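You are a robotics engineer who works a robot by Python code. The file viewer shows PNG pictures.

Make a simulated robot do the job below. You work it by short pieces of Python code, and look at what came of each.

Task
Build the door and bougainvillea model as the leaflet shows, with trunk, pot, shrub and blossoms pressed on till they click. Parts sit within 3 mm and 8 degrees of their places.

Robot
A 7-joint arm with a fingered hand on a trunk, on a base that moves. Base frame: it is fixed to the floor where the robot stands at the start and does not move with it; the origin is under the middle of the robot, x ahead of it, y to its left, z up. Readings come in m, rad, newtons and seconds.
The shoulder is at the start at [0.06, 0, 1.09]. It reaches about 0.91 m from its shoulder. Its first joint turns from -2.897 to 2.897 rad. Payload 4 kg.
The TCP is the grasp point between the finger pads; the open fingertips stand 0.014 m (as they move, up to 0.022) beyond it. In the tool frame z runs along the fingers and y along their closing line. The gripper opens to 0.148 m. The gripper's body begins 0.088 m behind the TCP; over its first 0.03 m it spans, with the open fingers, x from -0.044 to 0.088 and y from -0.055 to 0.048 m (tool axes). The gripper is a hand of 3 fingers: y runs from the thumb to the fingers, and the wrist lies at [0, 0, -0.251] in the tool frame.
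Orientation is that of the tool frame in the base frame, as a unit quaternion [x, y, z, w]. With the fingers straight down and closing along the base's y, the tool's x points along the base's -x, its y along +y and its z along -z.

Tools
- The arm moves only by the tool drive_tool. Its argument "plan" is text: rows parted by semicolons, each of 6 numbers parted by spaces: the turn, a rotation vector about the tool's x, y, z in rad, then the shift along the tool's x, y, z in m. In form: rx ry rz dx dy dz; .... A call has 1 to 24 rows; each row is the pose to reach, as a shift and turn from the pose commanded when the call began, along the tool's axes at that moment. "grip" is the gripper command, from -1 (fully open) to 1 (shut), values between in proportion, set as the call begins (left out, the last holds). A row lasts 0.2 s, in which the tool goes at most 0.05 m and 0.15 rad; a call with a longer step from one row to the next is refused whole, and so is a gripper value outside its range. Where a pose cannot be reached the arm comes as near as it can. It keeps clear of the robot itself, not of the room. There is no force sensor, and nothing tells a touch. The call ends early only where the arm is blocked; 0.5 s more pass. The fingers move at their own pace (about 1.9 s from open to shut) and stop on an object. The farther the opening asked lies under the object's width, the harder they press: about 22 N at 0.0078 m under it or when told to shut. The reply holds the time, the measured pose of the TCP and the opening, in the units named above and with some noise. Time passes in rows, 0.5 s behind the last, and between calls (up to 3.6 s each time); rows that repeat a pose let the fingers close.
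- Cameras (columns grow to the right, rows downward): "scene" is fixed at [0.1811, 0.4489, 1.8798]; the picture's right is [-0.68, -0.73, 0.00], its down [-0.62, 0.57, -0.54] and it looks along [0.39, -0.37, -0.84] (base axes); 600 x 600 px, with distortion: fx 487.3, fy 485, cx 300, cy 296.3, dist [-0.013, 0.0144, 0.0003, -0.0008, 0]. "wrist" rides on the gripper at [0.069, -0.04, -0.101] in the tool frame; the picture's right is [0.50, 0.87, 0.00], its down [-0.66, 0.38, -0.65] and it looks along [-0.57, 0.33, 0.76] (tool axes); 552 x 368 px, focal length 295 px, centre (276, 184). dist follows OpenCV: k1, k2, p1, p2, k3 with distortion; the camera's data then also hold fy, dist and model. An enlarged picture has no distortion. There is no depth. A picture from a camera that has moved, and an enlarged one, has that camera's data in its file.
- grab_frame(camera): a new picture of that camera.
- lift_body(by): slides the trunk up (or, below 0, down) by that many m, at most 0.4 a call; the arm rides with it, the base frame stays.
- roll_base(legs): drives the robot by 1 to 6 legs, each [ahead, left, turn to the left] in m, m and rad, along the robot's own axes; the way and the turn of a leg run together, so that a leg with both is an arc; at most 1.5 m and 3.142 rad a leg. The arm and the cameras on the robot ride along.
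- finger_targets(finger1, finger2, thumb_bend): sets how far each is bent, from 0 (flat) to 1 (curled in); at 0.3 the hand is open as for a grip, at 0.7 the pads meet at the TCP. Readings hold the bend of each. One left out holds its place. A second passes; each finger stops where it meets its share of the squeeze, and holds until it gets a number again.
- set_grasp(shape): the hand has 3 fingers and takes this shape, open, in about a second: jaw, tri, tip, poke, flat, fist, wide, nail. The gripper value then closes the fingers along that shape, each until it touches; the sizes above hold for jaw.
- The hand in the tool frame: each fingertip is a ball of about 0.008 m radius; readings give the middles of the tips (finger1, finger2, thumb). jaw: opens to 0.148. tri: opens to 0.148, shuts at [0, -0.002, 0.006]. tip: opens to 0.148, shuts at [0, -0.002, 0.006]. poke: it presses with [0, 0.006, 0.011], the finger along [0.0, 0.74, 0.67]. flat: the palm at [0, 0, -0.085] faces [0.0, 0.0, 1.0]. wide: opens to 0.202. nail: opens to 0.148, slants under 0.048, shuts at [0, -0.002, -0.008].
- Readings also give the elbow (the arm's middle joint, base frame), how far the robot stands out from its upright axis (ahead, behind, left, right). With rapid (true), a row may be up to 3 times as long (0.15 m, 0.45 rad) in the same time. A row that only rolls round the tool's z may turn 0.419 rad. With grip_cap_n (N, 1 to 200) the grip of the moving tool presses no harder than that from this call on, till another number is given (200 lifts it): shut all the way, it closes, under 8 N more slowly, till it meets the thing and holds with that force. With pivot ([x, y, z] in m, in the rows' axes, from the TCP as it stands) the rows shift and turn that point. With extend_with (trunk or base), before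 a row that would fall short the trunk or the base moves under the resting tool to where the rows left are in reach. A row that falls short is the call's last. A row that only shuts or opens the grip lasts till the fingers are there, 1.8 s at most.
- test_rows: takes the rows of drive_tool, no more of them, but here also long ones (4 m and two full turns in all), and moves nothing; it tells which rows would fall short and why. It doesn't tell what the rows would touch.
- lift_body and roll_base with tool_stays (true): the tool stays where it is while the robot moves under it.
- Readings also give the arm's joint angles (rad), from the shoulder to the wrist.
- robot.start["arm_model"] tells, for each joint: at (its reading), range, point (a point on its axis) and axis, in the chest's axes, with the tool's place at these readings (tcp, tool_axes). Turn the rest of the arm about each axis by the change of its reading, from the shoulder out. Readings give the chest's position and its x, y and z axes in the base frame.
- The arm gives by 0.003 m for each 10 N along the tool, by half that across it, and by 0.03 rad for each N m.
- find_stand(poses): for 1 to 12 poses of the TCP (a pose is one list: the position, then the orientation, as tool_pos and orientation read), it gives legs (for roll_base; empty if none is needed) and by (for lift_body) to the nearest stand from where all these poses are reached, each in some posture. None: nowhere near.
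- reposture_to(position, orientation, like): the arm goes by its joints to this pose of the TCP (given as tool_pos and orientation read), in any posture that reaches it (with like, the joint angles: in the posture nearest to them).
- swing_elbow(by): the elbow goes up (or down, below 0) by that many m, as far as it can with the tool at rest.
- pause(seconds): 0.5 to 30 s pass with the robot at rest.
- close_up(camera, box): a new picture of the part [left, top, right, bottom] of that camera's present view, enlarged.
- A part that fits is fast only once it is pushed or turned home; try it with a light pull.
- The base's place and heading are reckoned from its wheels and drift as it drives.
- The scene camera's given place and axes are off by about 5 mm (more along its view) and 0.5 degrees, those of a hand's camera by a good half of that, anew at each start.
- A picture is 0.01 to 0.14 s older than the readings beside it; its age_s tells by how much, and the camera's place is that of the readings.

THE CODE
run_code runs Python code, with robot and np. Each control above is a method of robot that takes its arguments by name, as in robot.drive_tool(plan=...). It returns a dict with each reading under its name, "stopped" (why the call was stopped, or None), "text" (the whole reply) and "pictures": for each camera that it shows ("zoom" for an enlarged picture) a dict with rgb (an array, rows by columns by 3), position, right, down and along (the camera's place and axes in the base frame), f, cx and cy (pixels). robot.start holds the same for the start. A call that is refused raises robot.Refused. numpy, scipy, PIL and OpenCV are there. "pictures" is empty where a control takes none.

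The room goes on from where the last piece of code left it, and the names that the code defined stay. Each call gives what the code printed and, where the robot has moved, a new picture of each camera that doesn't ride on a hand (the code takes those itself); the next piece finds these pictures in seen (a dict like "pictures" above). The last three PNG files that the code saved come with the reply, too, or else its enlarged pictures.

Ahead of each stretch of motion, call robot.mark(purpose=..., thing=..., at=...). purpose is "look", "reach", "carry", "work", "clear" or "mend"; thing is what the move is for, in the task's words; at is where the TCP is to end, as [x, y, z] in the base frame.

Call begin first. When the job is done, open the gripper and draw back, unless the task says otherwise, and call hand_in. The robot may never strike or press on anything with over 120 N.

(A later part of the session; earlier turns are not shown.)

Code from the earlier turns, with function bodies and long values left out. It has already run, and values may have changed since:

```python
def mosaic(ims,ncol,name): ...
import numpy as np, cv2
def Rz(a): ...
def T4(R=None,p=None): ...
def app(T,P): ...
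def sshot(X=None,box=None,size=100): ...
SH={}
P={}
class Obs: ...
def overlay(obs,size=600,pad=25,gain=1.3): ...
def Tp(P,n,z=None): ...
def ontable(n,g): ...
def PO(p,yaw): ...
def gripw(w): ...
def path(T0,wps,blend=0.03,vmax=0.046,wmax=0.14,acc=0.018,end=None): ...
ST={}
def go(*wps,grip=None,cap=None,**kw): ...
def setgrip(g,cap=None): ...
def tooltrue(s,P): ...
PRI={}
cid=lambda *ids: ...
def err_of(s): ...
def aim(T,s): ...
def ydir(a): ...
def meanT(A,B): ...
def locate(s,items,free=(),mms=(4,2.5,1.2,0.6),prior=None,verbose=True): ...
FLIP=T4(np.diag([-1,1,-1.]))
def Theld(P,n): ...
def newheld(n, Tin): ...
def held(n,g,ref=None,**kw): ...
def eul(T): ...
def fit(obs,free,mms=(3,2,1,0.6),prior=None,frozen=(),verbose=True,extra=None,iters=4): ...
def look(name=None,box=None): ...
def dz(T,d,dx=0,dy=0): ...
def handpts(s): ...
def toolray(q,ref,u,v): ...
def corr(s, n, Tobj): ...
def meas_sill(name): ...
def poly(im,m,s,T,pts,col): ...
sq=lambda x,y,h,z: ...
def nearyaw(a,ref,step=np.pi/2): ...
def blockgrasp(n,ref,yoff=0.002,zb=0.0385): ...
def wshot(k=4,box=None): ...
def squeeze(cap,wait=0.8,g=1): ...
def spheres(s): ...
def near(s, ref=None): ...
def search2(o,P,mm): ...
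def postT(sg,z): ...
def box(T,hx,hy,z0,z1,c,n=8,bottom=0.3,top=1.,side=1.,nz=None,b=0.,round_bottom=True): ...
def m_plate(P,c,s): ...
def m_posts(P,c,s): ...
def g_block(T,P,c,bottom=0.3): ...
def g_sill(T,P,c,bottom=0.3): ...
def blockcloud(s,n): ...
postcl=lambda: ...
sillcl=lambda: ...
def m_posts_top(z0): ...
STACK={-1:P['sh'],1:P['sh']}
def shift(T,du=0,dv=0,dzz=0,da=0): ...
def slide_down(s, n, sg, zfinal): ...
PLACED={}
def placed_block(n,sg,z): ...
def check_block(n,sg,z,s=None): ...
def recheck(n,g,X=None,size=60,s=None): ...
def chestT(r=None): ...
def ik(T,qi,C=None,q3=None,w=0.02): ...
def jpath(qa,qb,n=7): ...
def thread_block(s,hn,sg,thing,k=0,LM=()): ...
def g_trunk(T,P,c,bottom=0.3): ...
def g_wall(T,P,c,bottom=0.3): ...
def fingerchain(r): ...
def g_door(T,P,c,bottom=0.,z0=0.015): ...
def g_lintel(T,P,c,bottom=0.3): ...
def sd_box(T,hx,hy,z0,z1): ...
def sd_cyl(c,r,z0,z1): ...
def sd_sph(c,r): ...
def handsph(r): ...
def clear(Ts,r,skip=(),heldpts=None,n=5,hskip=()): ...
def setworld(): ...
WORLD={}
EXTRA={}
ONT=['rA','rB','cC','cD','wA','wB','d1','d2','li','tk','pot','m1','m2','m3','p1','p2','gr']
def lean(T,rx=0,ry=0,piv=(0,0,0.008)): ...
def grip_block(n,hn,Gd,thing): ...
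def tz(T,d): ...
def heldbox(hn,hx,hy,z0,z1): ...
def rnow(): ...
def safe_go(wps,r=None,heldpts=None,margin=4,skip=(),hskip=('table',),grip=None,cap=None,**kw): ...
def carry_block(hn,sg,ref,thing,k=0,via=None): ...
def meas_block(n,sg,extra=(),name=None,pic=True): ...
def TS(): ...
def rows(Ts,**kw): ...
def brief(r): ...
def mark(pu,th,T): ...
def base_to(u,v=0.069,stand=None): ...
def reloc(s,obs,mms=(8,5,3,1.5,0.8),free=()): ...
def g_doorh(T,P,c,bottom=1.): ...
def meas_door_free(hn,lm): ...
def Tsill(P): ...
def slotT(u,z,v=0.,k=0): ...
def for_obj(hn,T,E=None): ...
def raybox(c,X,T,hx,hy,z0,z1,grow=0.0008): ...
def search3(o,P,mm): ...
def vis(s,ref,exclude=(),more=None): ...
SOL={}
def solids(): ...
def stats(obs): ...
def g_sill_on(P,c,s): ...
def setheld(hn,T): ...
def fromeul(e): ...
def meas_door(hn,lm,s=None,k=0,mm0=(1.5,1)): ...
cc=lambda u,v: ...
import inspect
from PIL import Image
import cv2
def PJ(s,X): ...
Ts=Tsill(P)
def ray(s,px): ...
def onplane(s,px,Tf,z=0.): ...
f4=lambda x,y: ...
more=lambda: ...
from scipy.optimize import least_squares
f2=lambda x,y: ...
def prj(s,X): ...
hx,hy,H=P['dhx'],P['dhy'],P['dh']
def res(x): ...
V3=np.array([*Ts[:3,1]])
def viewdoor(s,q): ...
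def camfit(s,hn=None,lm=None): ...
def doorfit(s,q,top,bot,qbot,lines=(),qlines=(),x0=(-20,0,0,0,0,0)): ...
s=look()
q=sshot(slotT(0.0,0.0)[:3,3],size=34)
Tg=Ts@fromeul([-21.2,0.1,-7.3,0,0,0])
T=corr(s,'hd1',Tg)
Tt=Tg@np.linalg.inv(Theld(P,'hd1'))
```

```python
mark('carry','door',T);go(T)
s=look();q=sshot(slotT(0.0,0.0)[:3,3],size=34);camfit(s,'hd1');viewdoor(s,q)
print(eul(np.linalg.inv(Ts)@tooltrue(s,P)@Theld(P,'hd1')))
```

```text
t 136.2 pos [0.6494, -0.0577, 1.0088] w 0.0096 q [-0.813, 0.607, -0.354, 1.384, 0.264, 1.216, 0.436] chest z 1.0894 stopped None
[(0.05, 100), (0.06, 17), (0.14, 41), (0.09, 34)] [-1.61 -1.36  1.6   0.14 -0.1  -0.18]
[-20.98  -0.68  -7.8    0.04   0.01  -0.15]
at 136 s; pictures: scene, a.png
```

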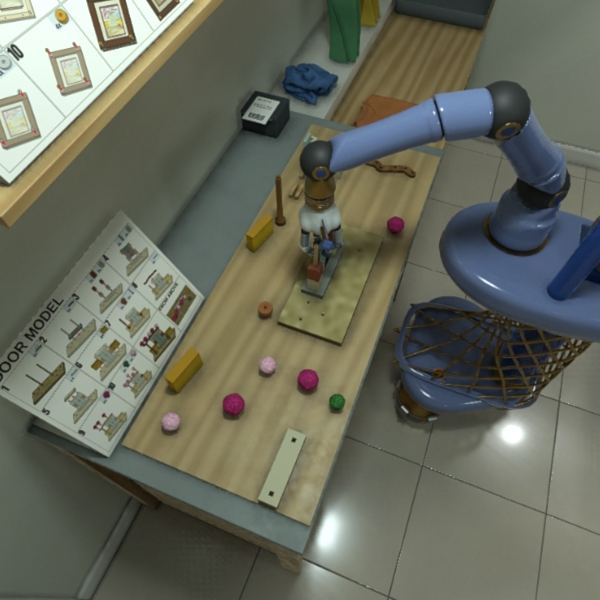

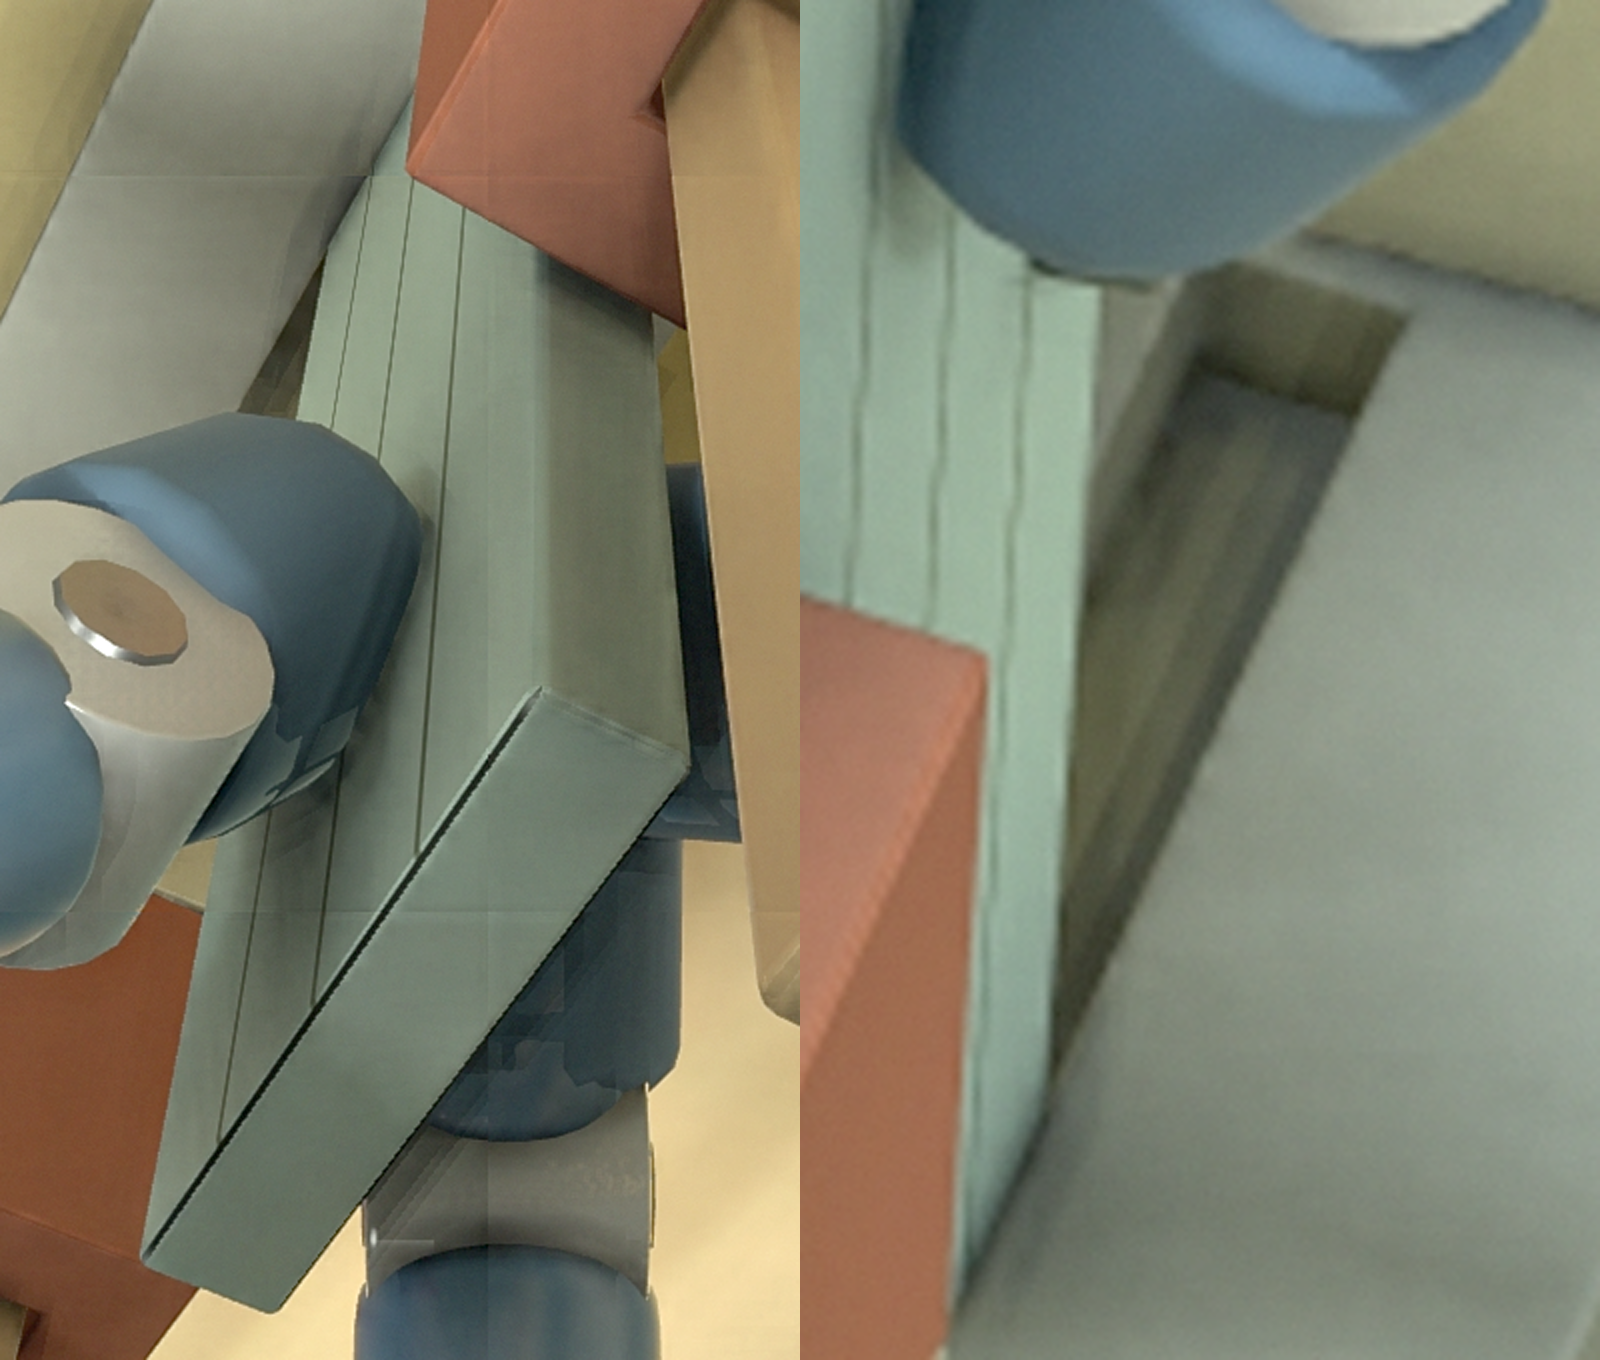

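```python
mark('clear','door',ST['cmd'])
setgrip(gripw(0.028))
print(ST['r']['fingertips'])
s=look();q=sshot(slotT(0.0,0.0)[:3,3],size=34);camfit(s,'hd1');viewdoor(s,q)
```

```text
t 137.6 pos [0.6494, -0.0578, 1.0088] w 0.0288 q [-0.813, 0.606, -0.353, 1.384, 0.264, 1.215, 0.436] chest z 1.0894 stopped None
[[0.0189, 0.0109, 0.0063], [-0.0182, 0.0111, 0.0055], [-0.0004, -0.0223, 0.0063]] [0.63, 0.63, 0.62]
[[0.0189, 0.0109, 0.0063], [-0.0182, 0.0111, 0.0055], [-0.0004, -0.0223, 0.0063]]
[(0.05, 104), (0.06, 20), (0.14, 41), (0.08, 34)] [-1.68 -1.49  1.51  0.13 -0.06 -0.2 ]
at 138 s; pictures: scene, a.png
```

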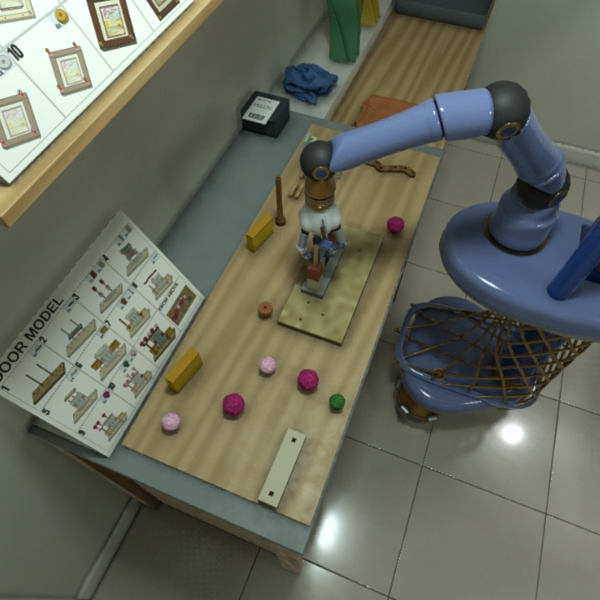

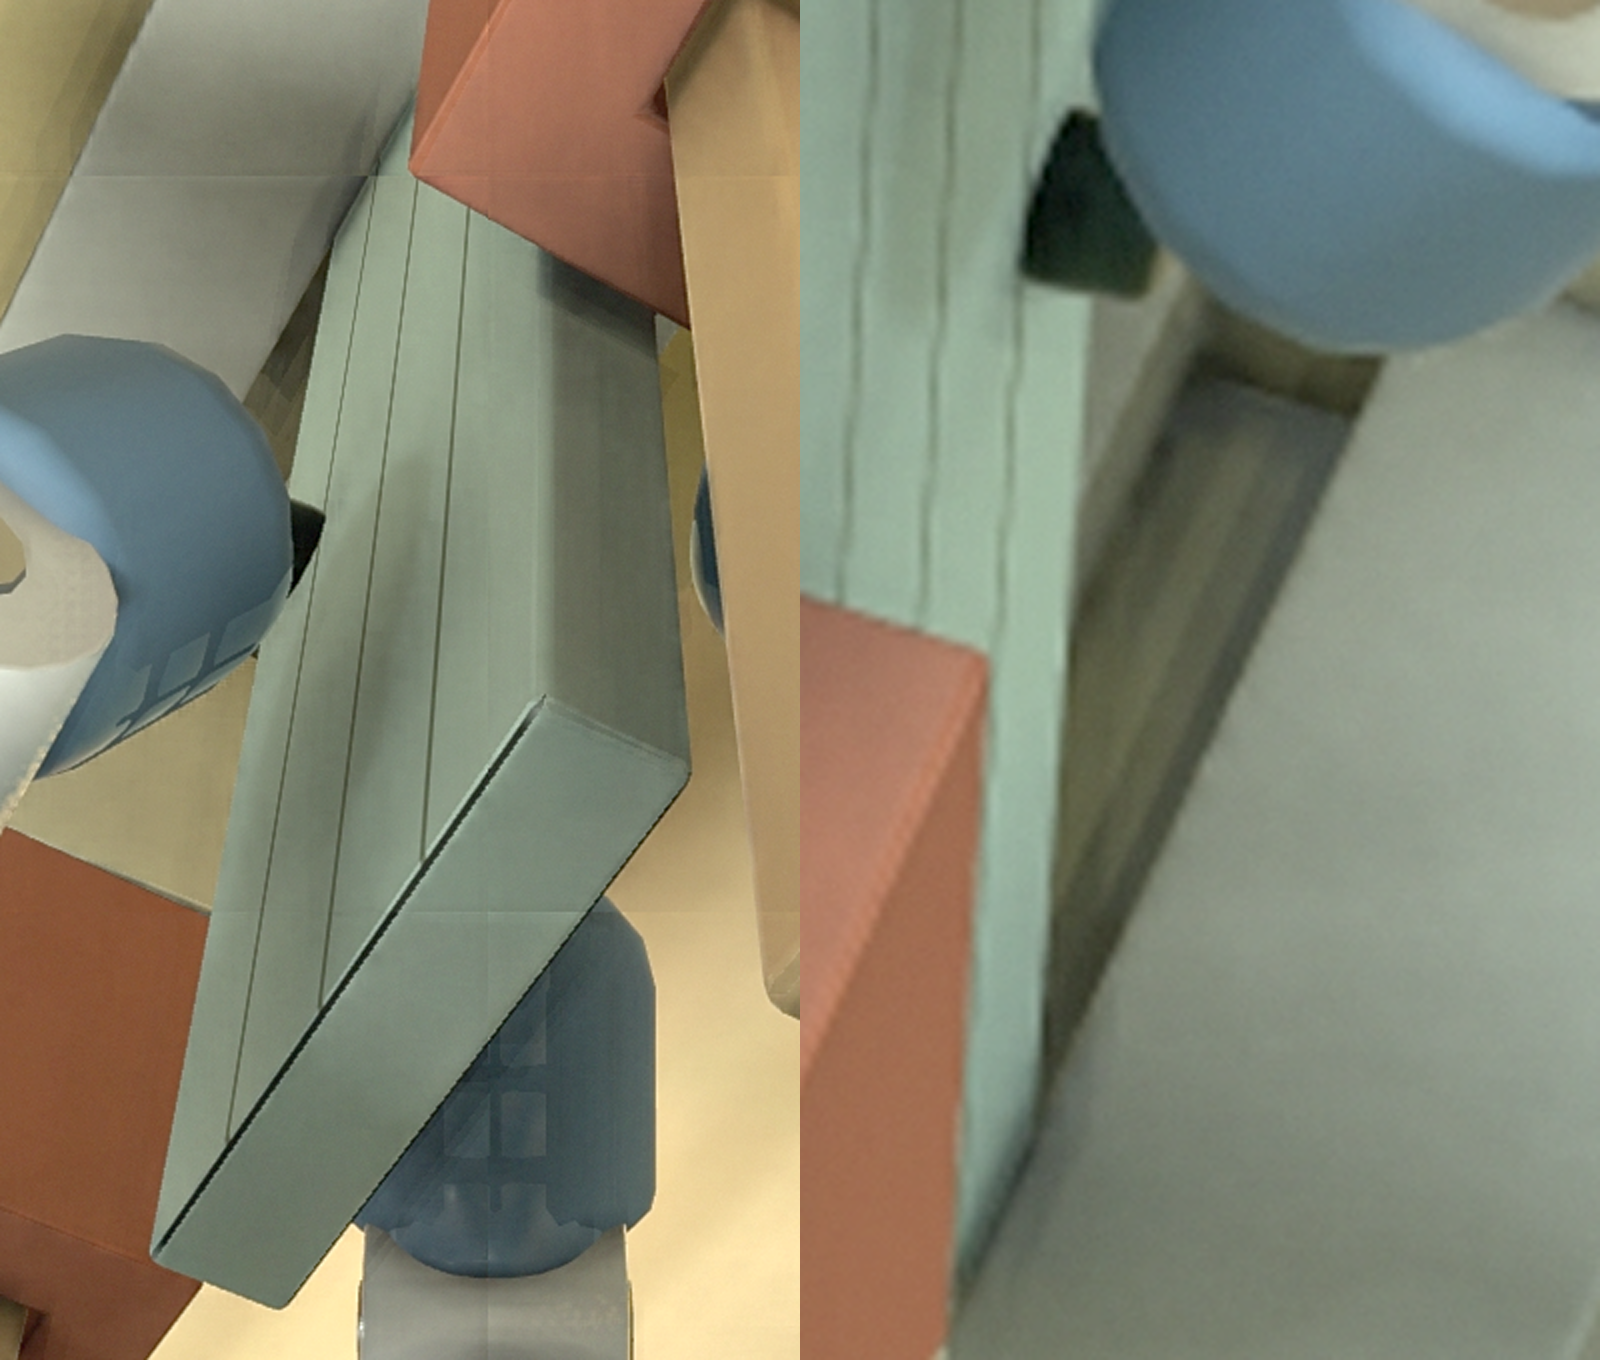

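```python
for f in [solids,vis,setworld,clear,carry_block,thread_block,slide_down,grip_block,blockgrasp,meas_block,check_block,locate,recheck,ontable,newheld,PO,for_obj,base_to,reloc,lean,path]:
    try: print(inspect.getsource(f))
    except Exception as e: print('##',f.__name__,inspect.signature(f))
print(SOL.keys() if hasattr(SOL,'keys') else SOL,PLACED,ONT,EXTRA,STACK,list(WORLD.keys()) if hasattr(WORLD,'keys') else WORLD)
q=sshot(np.array([P['d2x'],P['d2y'],0.93]),size=100);Image.fromarray(q['rgb']).save('a.png')
```

```text
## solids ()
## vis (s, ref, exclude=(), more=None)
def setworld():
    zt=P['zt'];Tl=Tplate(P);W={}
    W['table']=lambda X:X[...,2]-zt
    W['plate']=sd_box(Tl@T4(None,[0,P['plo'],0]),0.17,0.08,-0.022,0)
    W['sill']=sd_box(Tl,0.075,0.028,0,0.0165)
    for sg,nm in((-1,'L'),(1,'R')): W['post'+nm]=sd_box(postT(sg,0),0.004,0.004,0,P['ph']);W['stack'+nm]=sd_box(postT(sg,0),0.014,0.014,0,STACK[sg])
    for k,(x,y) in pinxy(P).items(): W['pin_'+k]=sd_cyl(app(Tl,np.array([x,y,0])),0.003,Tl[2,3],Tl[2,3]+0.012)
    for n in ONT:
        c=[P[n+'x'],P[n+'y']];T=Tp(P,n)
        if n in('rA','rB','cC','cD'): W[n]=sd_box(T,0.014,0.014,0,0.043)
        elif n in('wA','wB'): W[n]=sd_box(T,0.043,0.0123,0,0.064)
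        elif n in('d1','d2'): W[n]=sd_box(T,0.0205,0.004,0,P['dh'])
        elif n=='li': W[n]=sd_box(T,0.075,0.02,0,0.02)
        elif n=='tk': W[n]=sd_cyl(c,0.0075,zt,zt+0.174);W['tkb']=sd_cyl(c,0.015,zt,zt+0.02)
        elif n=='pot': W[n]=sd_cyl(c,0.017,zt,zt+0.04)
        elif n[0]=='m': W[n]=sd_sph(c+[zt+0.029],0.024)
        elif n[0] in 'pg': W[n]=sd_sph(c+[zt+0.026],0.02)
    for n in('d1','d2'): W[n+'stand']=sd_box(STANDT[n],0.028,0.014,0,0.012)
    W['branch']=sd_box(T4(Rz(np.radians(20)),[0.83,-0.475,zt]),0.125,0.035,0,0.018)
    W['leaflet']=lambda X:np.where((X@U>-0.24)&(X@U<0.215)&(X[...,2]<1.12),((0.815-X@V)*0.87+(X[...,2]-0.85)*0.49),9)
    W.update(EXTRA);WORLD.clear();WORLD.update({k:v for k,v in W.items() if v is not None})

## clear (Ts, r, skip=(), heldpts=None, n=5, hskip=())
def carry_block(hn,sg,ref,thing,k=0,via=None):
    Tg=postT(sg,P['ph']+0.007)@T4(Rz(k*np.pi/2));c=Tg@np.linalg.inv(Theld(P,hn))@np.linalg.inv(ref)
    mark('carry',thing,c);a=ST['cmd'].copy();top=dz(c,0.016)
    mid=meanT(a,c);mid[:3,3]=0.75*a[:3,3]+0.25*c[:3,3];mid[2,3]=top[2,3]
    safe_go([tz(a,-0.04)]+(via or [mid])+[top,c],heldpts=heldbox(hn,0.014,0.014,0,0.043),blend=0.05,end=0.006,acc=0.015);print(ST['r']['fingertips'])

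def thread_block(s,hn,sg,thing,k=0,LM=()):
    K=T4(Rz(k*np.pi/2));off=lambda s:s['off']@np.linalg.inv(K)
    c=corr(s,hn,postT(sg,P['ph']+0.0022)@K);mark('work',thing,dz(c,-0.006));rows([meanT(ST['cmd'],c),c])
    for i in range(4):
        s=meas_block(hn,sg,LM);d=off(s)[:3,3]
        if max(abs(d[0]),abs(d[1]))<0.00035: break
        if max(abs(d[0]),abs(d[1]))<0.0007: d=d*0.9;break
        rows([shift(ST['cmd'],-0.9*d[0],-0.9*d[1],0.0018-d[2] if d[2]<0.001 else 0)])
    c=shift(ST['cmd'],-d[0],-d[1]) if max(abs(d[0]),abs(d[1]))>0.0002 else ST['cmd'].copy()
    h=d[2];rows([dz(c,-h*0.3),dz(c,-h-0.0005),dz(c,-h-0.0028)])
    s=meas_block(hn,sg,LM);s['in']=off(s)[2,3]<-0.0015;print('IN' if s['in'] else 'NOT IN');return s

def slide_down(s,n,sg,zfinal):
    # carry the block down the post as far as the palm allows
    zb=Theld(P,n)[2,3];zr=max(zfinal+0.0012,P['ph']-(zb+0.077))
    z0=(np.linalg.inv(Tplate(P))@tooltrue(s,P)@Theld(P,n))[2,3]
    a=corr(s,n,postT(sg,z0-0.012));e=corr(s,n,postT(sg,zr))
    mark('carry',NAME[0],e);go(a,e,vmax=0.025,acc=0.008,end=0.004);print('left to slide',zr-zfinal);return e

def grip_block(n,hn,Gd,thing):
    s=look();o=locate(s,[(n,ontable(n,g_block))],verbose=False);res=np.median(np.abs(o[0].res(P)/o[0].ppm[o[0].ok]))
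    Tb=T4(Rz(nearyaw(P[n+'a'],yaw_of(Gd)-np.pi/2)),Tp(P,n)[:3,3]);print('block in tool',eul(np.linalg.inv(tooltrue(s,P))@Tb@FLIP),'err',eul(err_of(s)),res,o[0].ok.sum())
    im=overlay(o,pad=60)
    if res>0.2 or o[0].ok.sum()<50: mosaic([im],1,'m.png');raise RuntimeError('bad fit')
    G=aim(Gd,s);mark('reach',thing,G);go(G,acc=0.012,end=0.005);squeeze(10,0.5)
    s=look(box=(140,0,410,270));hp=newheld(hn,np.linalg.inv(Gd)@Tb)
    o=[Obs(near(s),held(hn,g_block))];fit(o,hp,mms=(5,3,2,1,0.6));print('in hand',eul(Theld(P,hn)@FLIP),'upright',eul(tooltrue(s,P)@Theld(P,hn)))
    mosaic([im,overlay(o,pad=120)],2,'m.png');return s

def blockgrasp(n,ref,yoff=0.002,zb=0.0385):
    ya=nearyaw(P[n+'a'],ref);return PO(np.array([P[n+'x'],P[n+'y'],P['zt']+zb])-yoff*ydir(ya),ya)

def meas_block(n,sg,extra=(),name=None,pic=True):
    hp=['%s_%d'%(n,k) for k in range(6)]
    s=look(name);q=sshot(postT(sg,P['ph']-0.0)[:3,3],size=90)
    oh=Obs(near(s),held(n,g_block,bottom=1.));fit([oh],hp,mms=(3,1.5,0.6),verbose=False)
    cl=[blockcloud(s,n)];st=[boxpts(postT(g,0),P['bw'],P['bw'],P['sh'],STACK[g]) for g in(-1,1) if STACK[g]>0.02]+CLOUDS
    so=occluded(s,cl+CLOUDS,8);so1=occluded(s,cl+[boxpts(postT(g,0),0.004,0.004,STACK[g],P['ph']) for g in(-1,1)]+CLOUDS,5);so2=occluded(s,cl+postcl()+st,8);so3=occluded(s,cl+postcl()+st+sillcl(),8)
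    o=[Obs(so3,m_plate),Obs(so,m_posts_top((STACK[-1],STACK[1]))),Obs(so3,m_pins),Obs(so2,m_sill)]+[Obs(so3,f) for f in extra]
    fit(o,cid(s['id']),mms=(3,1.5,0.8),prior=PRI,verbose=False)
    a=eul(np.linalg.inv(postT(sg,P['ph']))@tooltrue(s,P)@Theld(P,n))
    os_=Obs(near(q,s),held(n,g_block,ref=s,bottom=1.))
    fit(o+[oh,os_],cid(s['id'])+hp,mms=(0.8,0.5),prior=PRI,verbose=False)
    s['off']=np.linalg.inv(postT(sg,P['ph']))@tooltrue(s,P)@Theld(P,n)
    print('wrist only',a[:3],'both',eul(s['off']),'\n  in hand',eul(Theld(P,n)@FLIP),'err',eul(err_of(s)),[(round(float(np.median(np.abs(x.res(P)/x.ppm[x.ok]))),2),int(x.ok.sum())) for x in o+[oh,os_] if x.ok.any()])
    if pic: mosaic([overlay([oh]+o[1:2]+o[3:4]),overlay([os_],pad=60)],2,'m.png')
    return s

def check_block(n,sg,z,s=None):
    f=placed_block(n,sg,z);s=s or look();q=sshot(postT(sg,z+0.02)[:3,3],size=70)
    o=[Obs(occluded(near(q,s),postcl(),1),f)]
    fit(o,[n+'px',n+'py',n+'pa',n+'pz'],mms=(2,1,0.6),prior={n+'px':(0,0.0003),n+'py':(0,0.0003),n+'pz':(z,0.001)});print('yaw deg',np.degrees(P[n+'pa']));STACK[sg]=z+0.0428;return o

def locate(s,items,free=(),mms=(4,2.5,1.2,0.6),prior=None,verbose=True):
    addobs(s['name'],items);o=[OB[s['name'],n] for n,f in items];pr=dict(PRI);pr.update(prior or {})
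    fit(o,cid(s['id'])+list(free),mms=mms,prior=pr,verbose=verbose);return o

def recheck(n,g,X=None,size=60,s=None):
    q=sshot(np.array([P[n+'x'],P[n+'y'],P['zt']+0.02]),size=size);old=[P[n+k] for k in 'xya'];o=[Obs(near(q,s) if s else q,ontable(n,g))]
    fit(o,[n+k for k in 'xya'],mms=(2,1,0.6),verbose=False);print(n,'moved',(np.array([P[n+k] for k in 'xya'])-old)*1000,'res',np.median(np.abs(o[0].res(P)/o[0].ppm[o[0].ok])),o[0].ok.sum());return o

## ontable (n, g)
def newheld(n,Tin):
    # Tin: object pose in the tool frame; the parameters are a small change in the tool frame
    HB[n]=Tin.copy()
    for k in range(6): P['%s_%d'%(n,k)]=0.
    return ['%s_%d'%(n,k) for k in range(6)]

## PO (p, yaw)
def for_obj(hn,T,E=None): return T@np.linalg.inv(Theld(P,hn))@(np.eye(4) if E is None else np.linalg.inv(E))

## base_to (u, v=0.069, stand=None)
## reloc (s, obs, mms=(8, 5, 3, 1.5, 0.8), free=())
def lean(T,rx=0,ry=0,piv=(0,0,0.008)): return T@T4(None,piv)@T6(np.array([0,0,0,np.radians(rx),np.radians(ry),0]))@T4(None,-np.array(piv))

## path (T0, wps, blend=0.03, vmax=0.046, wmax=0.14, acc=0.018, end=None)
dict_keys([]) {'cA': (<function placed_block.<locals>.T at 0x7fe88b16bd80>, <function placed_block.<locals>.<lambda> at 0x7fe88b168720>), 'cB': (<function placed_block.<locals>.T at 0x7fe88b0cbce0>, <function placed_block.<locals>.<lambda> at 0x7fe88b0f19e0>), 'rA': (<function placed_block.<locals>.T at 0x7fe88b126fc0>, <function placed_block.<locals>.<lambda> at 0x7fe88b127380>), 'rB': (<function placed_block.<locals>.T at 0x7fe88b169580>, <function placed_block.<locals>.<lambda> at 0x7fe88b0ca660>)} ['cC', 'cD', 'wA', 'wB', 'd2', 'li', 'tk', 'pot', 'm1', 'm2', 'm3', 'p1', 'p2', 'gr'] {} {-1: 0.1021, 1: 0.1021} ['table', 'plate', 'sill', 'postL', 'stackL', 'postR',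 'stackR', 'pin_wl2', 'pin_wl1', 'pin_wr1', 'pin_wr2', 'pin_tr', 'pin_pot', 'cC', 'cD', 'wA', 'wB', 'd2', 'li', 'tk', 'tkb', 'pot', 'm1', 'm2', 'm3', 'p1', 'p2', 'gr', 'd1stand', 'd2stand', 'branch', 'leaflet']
at 138 s; pictures: a.png
```

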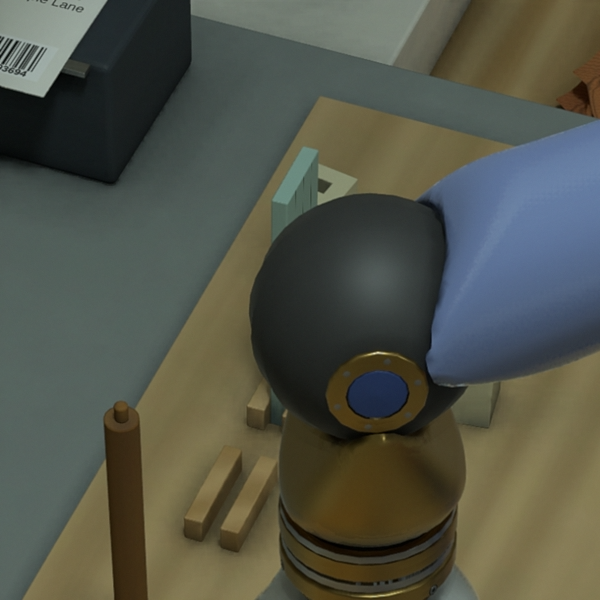

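```python
def placed_door(n,k=0):
    T=lambda P: Tsill(P)@T4(Rz(P[n+'pa']+k*np.pi),[P[n+'pu'],P[n+'pv'],-0.008+P[n+'pz']])
    return T,(lambda P,c,s: box(T(P),P['dhx'],P['dhy'],0.012,P['dh'],c,bottom=0.,n=10,nz=16,b=0.0004,top=0.5))
P.update(d1pu=-0.0207,d1pv=-0.0003,d1pa=0.,d1pz=0.)
Td1,fd1=placed_door('d1')
o=[Obs(vis(s,s),fd1)]
fit(o,['d1pu','d1pv','d1pa'],mms=(1.2,0.8,0.5),verbose=False);print([round(P['d1p'+k]*1000,2) for k in 'uvaz'],stats(o))
mosaic([overlay(o,size=800)],1,'m.png')
EXTRA['door1']=sd_box(Td1(P),0.020,0.004,0,P['dh']);setworld()
ya=P['d2a']+np.pi/2
Gd=PO(np.array([P['d2x'],P['d2y'],P['zt']+0.1165])+0.004*ydir(ya),ya)
E0=err_of(s);pre=dz(Gd,0.05)
a=ST['cmd'].copy();up=dz(a,0.09);mid=meanT(up,pre);mid[2,3]=up[2,3]
Tsx=path(a,[up,mid,dz(pre,0.02),pre],blend=0.03);print(len(Tsx),clear([a]+Tsx,rnow(),n=4))
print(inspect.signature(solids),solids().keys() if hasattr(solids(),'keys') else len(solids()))
```

```text
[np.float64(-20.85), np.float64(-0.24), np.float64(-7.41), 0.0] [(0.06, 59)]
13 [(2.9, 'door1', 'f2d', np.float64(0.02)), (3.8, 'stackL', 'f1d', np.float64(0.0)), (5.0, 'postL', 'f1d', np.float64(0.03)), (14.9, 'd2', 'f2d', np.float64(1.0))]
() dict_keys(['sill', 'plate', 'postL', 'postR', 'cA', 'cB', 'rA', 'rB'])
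at 138 s; pictures: m.png
```

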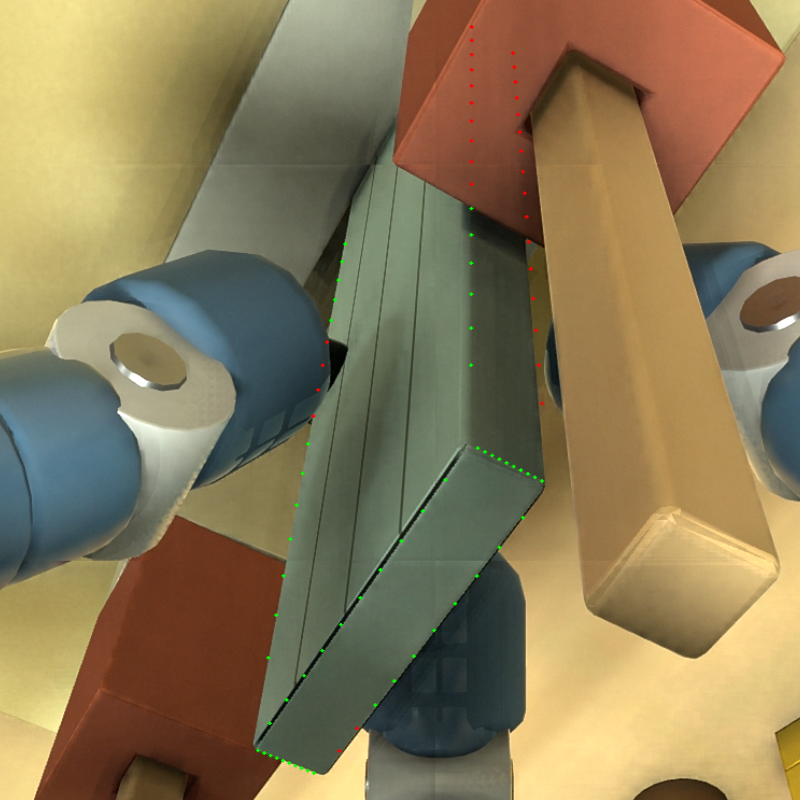

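```python
print({k:(type(v),len(v)) for k,v in solids().items()},solids()['rA'][1:])
mark('reach','door',pre)
a=ST['cmd'].copy();a1=shift(a,0.0,0.0015,0.012);up=shift(a,0,0.002,0.09);mid=meanT(up,pre);mid[2,3]=up[2,3]
prec=pre@np.linalg.inv(E0)
safe_go([a1,up,mid,dz(prec,0.02),prec],grip=gripw(0.036),margin=2,blend=0.03,acc=0.012)
s=look();q=sshot(np.array([P['d2x'],P['d2y'],0.93]),size=100)
mosaic([Image.fromarray(s['rgb']).resize((1104,736))],1,'m.png') if False else Image.fromarray(s['rgb']).resize((1104,736)).save('c.png')
```

```text
{'sill': (<class 'tuple'>, 5), 'plate': (<class 'tuple'>, 5), 'postL': (<class 'tuple'>, 5), 'postR': (<class 'tuple'>, 5), 'cA': (<class 'tuple'>, 5), 'cB': (<class 'tuple'>, 5), 'rA': (<class 'tuple'>, 5), 'rB': (<class 'tuple'>, 5)} (np.float64(0.013814250884036762), np.float64(0.013814250884036762), 0.001, np.float64(0.041463125445218775))
clear [(2.6, 'door1', 'thd', 0.04), (3.8, 'stackL', 'f1d', 0.0), (5.0, 'postL', 'f1d', 0.0), (16.9, 'd2', 'f2d', 1.0)]
t 140.9 pos [0.9539, -0.3013, 1.0316] w 0.0368 q [-0.089, 0.853, -0.414, 0.888, 0.314, 1.445, -0.211] chest z 1.0905 stopped None
at 141 s; pictures: scene, c.png
```

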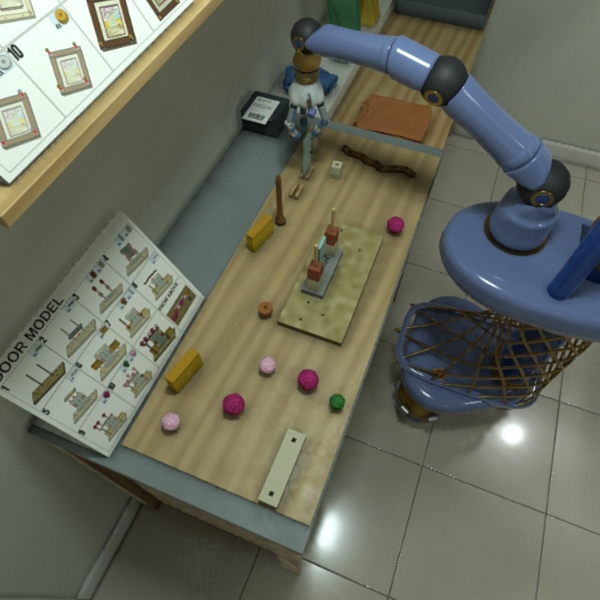

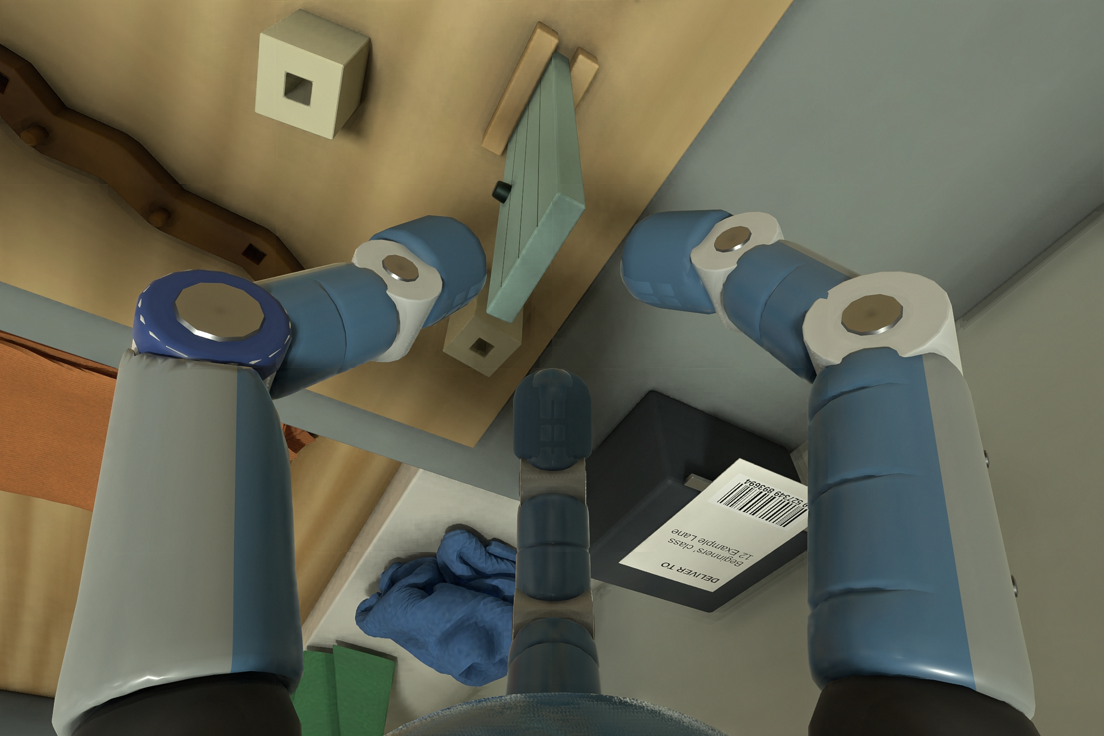

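```python
SH['wbranch1']=s
o=locate(s,[('d2',ontable('d2',g_door)),('cC',ontable('cC',g_block)),('cD',ontable('cD',g_block))],verbose=False);print(stats(o))
o=locate(s,[('d2',ontable('d2',g_door)),('cC',ontable('cC',g_block)),('cD',ontable('cD',g_block))],free=['d2x','d2y','d2a'],mms=(1.2,0.6),prior={'d2x':(P['d2x'],0.0005),'d2y':(P['d2y'],0.0005)},verbose=False);print(stats(o),P['d2x'],P['d2y'],P['d2a'])
print('door in tool',eul(np.linalg.inv(tooltrue(s,P))@Tp(P,'d2')@FLIP),'err',eul(err_of(s)))
q=sshot(slotT(0,0.06)[:3,3],size=90)
SOL['door1']=None
del SOL['door1']
od=[Obs(vis(q,s),fd1)];od[0].search(P,0.8) if hasattr(od[0],'search') else None
fit(od,['d1pv'],mms=(0.8,0.5),verbose=False);print(P['d1pv'],stats(od))
mosaic([overlay(o,size=700),overlay(od,size=700,pad=100)],2,'m.png')
SH['sbranch2']=sshot(np.array([0.83,-0.475,0.87]),size=100)
```

```text
[(0.09, 63), (0.05, 87), (0.09, 60)]
[(0.06, 63), (0.04, 88), (0.08, 60)] 0.947259278906292 -0.30054450509530617 -1.1435425310965657
door in tool [ -1.47  -5.6  166.76   0.33  -0.21   0.34] err [-1.05 -0.68  1.22 -0.19  0.15 -0.22]
-4.4972634679949535e-05 [(0.21, 51)]
at 141 s; pictures: m.png
```

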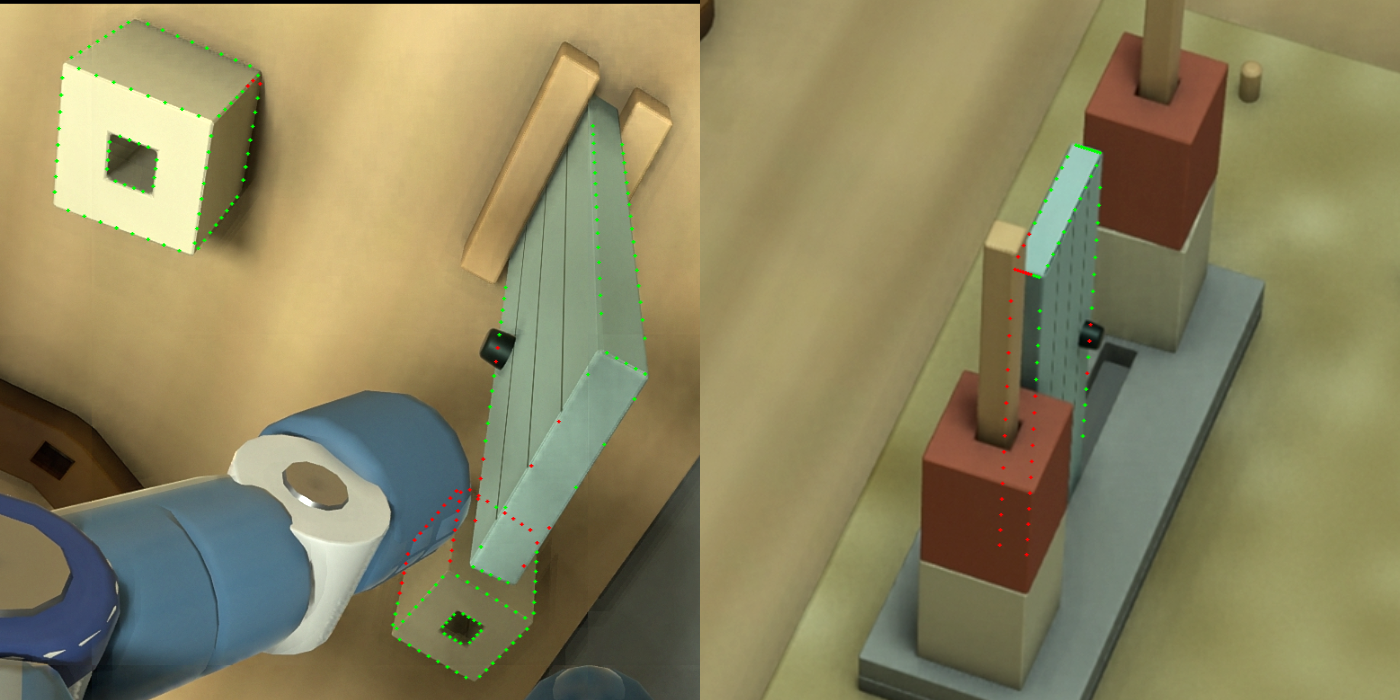

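```python
P['d1pv']=-0.00015
ya=P['d2a']+np.pi/2
Gd=PO(np.array([P['d2x'],P['d2y'],P['zt']+0.1165])+0.004*ydir(ya),ya)
G=aim(Gd,s);mark('reach','door',G);go(G,acc=0.012,end=0.005,grip=gripw(0.026))
s1=look();o=locate(s1,[('d2',ontable('d2',g_door)),('cC',ontable('cC',g_block))],verbose=False);print(stats(o))
print('door in tool',eul(np.linalg.inv(tooltrue(s1,P))@Tp(P,'d2')@FLIP),'err',eul(err_of(s1)))
mosaic([overlay(o,size=700)],1,'m.png')
print([j['range'] for j in robot.start['arm_model']['joints']] if 'joints' in robot.start['arm_model'] else robot.start['arm_model'])
```

```text
t 142.1 pos [0.9506, -0.3013, 0.9822] w 0.0252 q [-0.101, 0.88, -0.403, 0.993, 0.316, 1.326, -0.215] chest z 1.0906 stopped None
[(0.06, 49), (0.05, 88)]
door in tool [ -1.24  -2.93 117.66  -0.2    0.08  -0.15] err [ 0.33 -1.35  0.07  0.    0.07 -0.07]
{'at': [-0.94143, -0.37821, -1.33919, 1.85947, -0.37437, 1.38632, -1.87955], 'range': [[-2.86234, 2.86234], [-1.46608, 2.05949], [-2.56563, 2.56563], [0.03491, 2.56563], [-2.86234, 2.86234], [-2.00713, 2.00713], [-3.00197, 3.00197]], 'point': [[0.06, 0.0, -0.1617], [0.06, 0.0, 0.0002], [0.0381, -0.0301, 0.094], [0.0202, -0.1151, 0.3161], [0.119, -0.1606, 0.3305], [0.3249, -0.2264, 0.2902], [0.3249, -0.2264, 0.2202]], 'axis': [[0.0, 0.0, -1.0], [-0.8084, 0.5887, 0.0], [-0.2174, -0.2985, 0.9293], [0.3469, 0.8663, 0.3594], [0.9365, -0.2989, -0.1834], [0.304, 0.9527, -0.0001], [0.0, -0.0002, -1.0]], 'slides': [False, False, False, False, False, False, False], 'tcp': [0.3249, -0.2264, 0.0395], 'tool_axes': [[-1.0, 0.0001, 0.0], [0.0001, 1.0, -0.0002], [0.0, -0.0002, -1.0]]}
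at 142 s; pictures: scene, m.png
```

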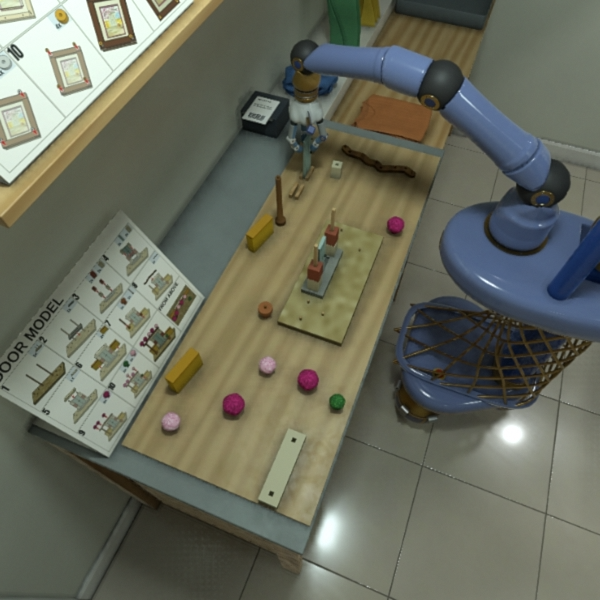

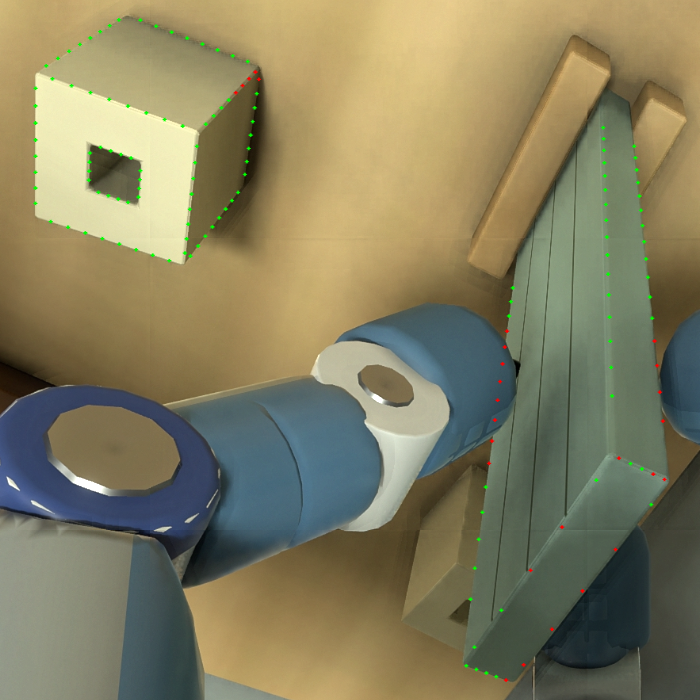

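```python
squeeze(7,0.8)
hp=newheld('hd2',np.linalg.inv(tooltrue(s1,P))@Tp(P,'d2'))
up=dz(ST['cmd'],0.03);mark('carry','door',up);go(up,acc=0.006,vmax=0.015)
r=robot.pause(seconds=0.6);ST['r']=r;print(r['fingertips'])
ONT.remove('d2');setworld()
s=look();q=sshot(np.array([P['d2x'],P['d2y'],0.96]),size=80)
g=np.clip((s['rgb'][100:1000,800:1300]/200.)**0.7*255,0,255).astype(np.uint8);a=cv2.resize(g,None,fx=1.5,fy=1.5,interpolation=cv2.INTER_CUBIC)
Image.fromarray(a).save('a.png');Image.fromarray(q['rgb']).save('b.png')
```

```text
t 143.2 pos [0.9507, -0.3014, 0.9825] w 0.0096 q [-0.101, 0.88, -0.403, 0.993, 0.316, 1.325, -0.215] chest z 1.0905 stopped None
144.0 [[0.0083, 0.0046, 0.0044], [-0.0046, 0.0048, 0.0049], [0.0, -0.0151, 0.0061]] 0.0095
t 145.3 pos [0.953, -0.3027, 1.0142] w 0.0091 q [-0.089, 0.864, -0.405, 0.923, 0.307, 1.407, -0.204] chest z 1.0905 stopped None
[[0.0071, 0.0057, 0.0043], [-0.0046, 0.0048, 0.0049], [0.0, -0.0151, 0.0061]]
at 146 s; pictures: scene, a.png, b.png
```

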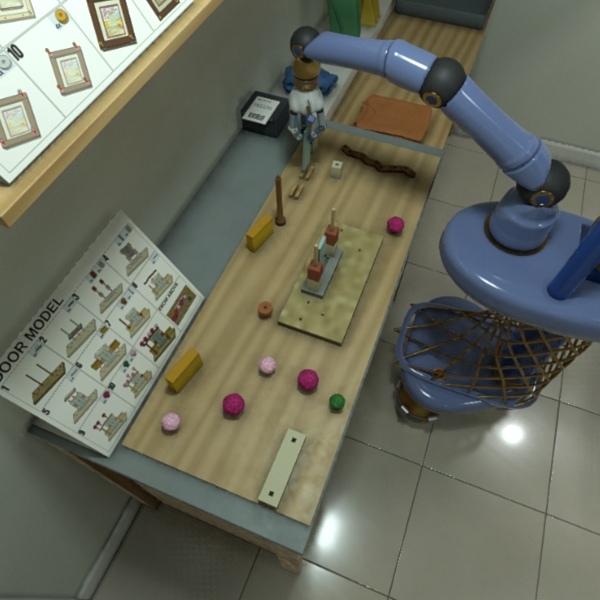

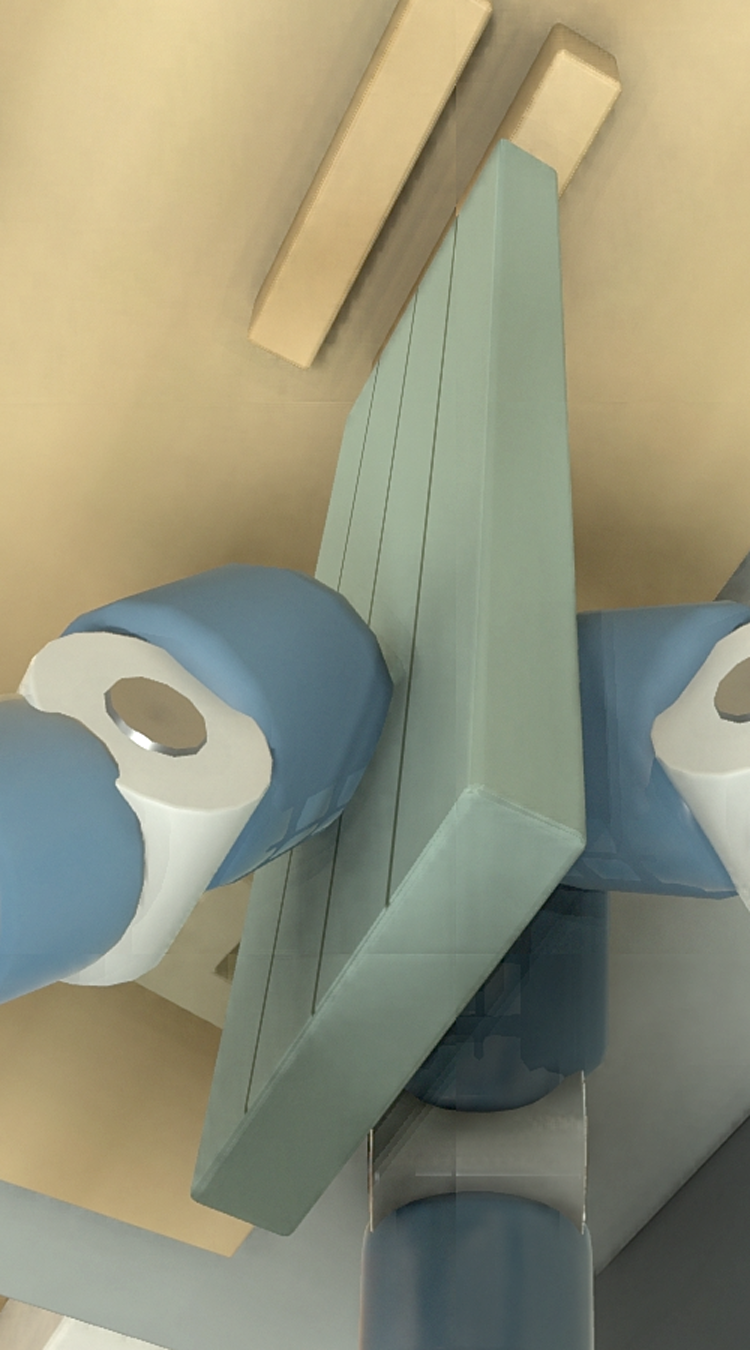

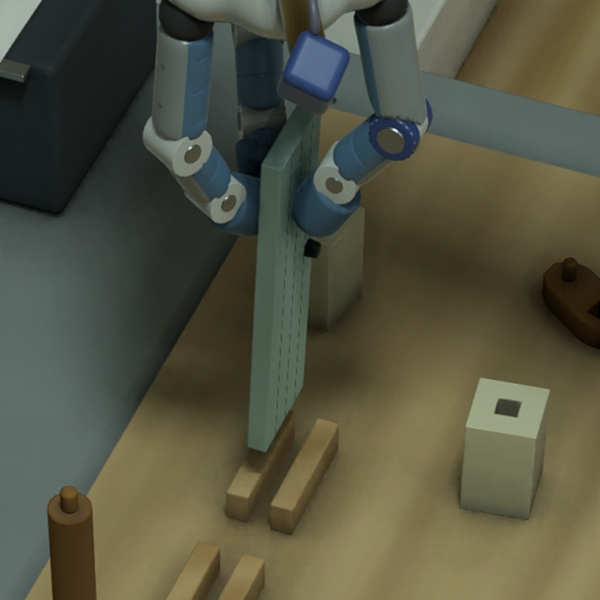

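```python
f15=lambda x,y:((x+0.5)/1.5-0.5+800,(y+0.5)/1.5-0.5+100)
o=locate(s,[('cC',ontable('cC',g_block))],verbose=False);print(stats(o),eul(err_of(s)))
def cornerfit(s,hn,pts,x0):
    Tt=tooltrue(s,P)
    def res(x):
        T=Tt@fromeul(x)@FLIP;r=[]
        for X,p in pts:
            a,z=prj(s,app(T,np.array(X)));r.extend((a-np.array(p))*z/s['f']*1000)
        return np.array(r)
    o=least_squares(res,list(x0));print('corner fit',np.round(o.x,2),np.round(o.fun,2));setheld(hn,fromeul(o.x)@FLIP)
cornerfit(s,'hd2',[([-hx,-hy,H],f15(474,786)),([-hx,hy,H],f15(586,840)),([hx,-hy,H],f15(190,1199)),([hx,hy,H],f15(290,1238)),([-hx,-hy,0],f15(503,137)),([-hx,hy,0],f15(556,170)),([hx,-hy,0],f15(345,428))],[0,0,117,0,0,0])
hp=['hd2_%d'%i for i in range(6)]
o2=[Obs(near(s),held('hd2',g_doorh)),Obs(near(q,s),held('hd2',g_doorh,ref=s))]
fit(o2[:1],hp,mms=(0.8,0.5),verbose=False);print('wrist',eul(Theld(P,'hd2')@FLIP),stats(o2[:1]))
fit(o2+o,hp+cid(s['id']),mms=(1.2,0.6),prior=PRI,verbose=False);print('both',eul(Theld(P,'hd2')@FLIP),stats(o2))
mosaic([overlay(o2[:1],size=700),overlay(o2[1:],size=700)],2,'m.png')
```

```text
[(0.05, 88)] [-1.03 -0.47 -0.73 -0.09  0.17  0.14]
corner fit [ -2.3    0.32 116.59  -2.63  -0.88  -0.76] [ 0.05 -0.11  0.02 -0.1   0.09  0.18 -0.17  0.08 -0.2   0.17 -0.04  0.18  0.24 -0.4 ]
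wrist [ -1.89  -0.1  115.98  -2.46  -0.91  -0.46] [(0.06, 100)]
both [ -1.98   0.02 116.51  -2.41  -0.69  -0.23] [(0.08, 100), (0.1, 81)]
at 146 s; pictures: m.png
```

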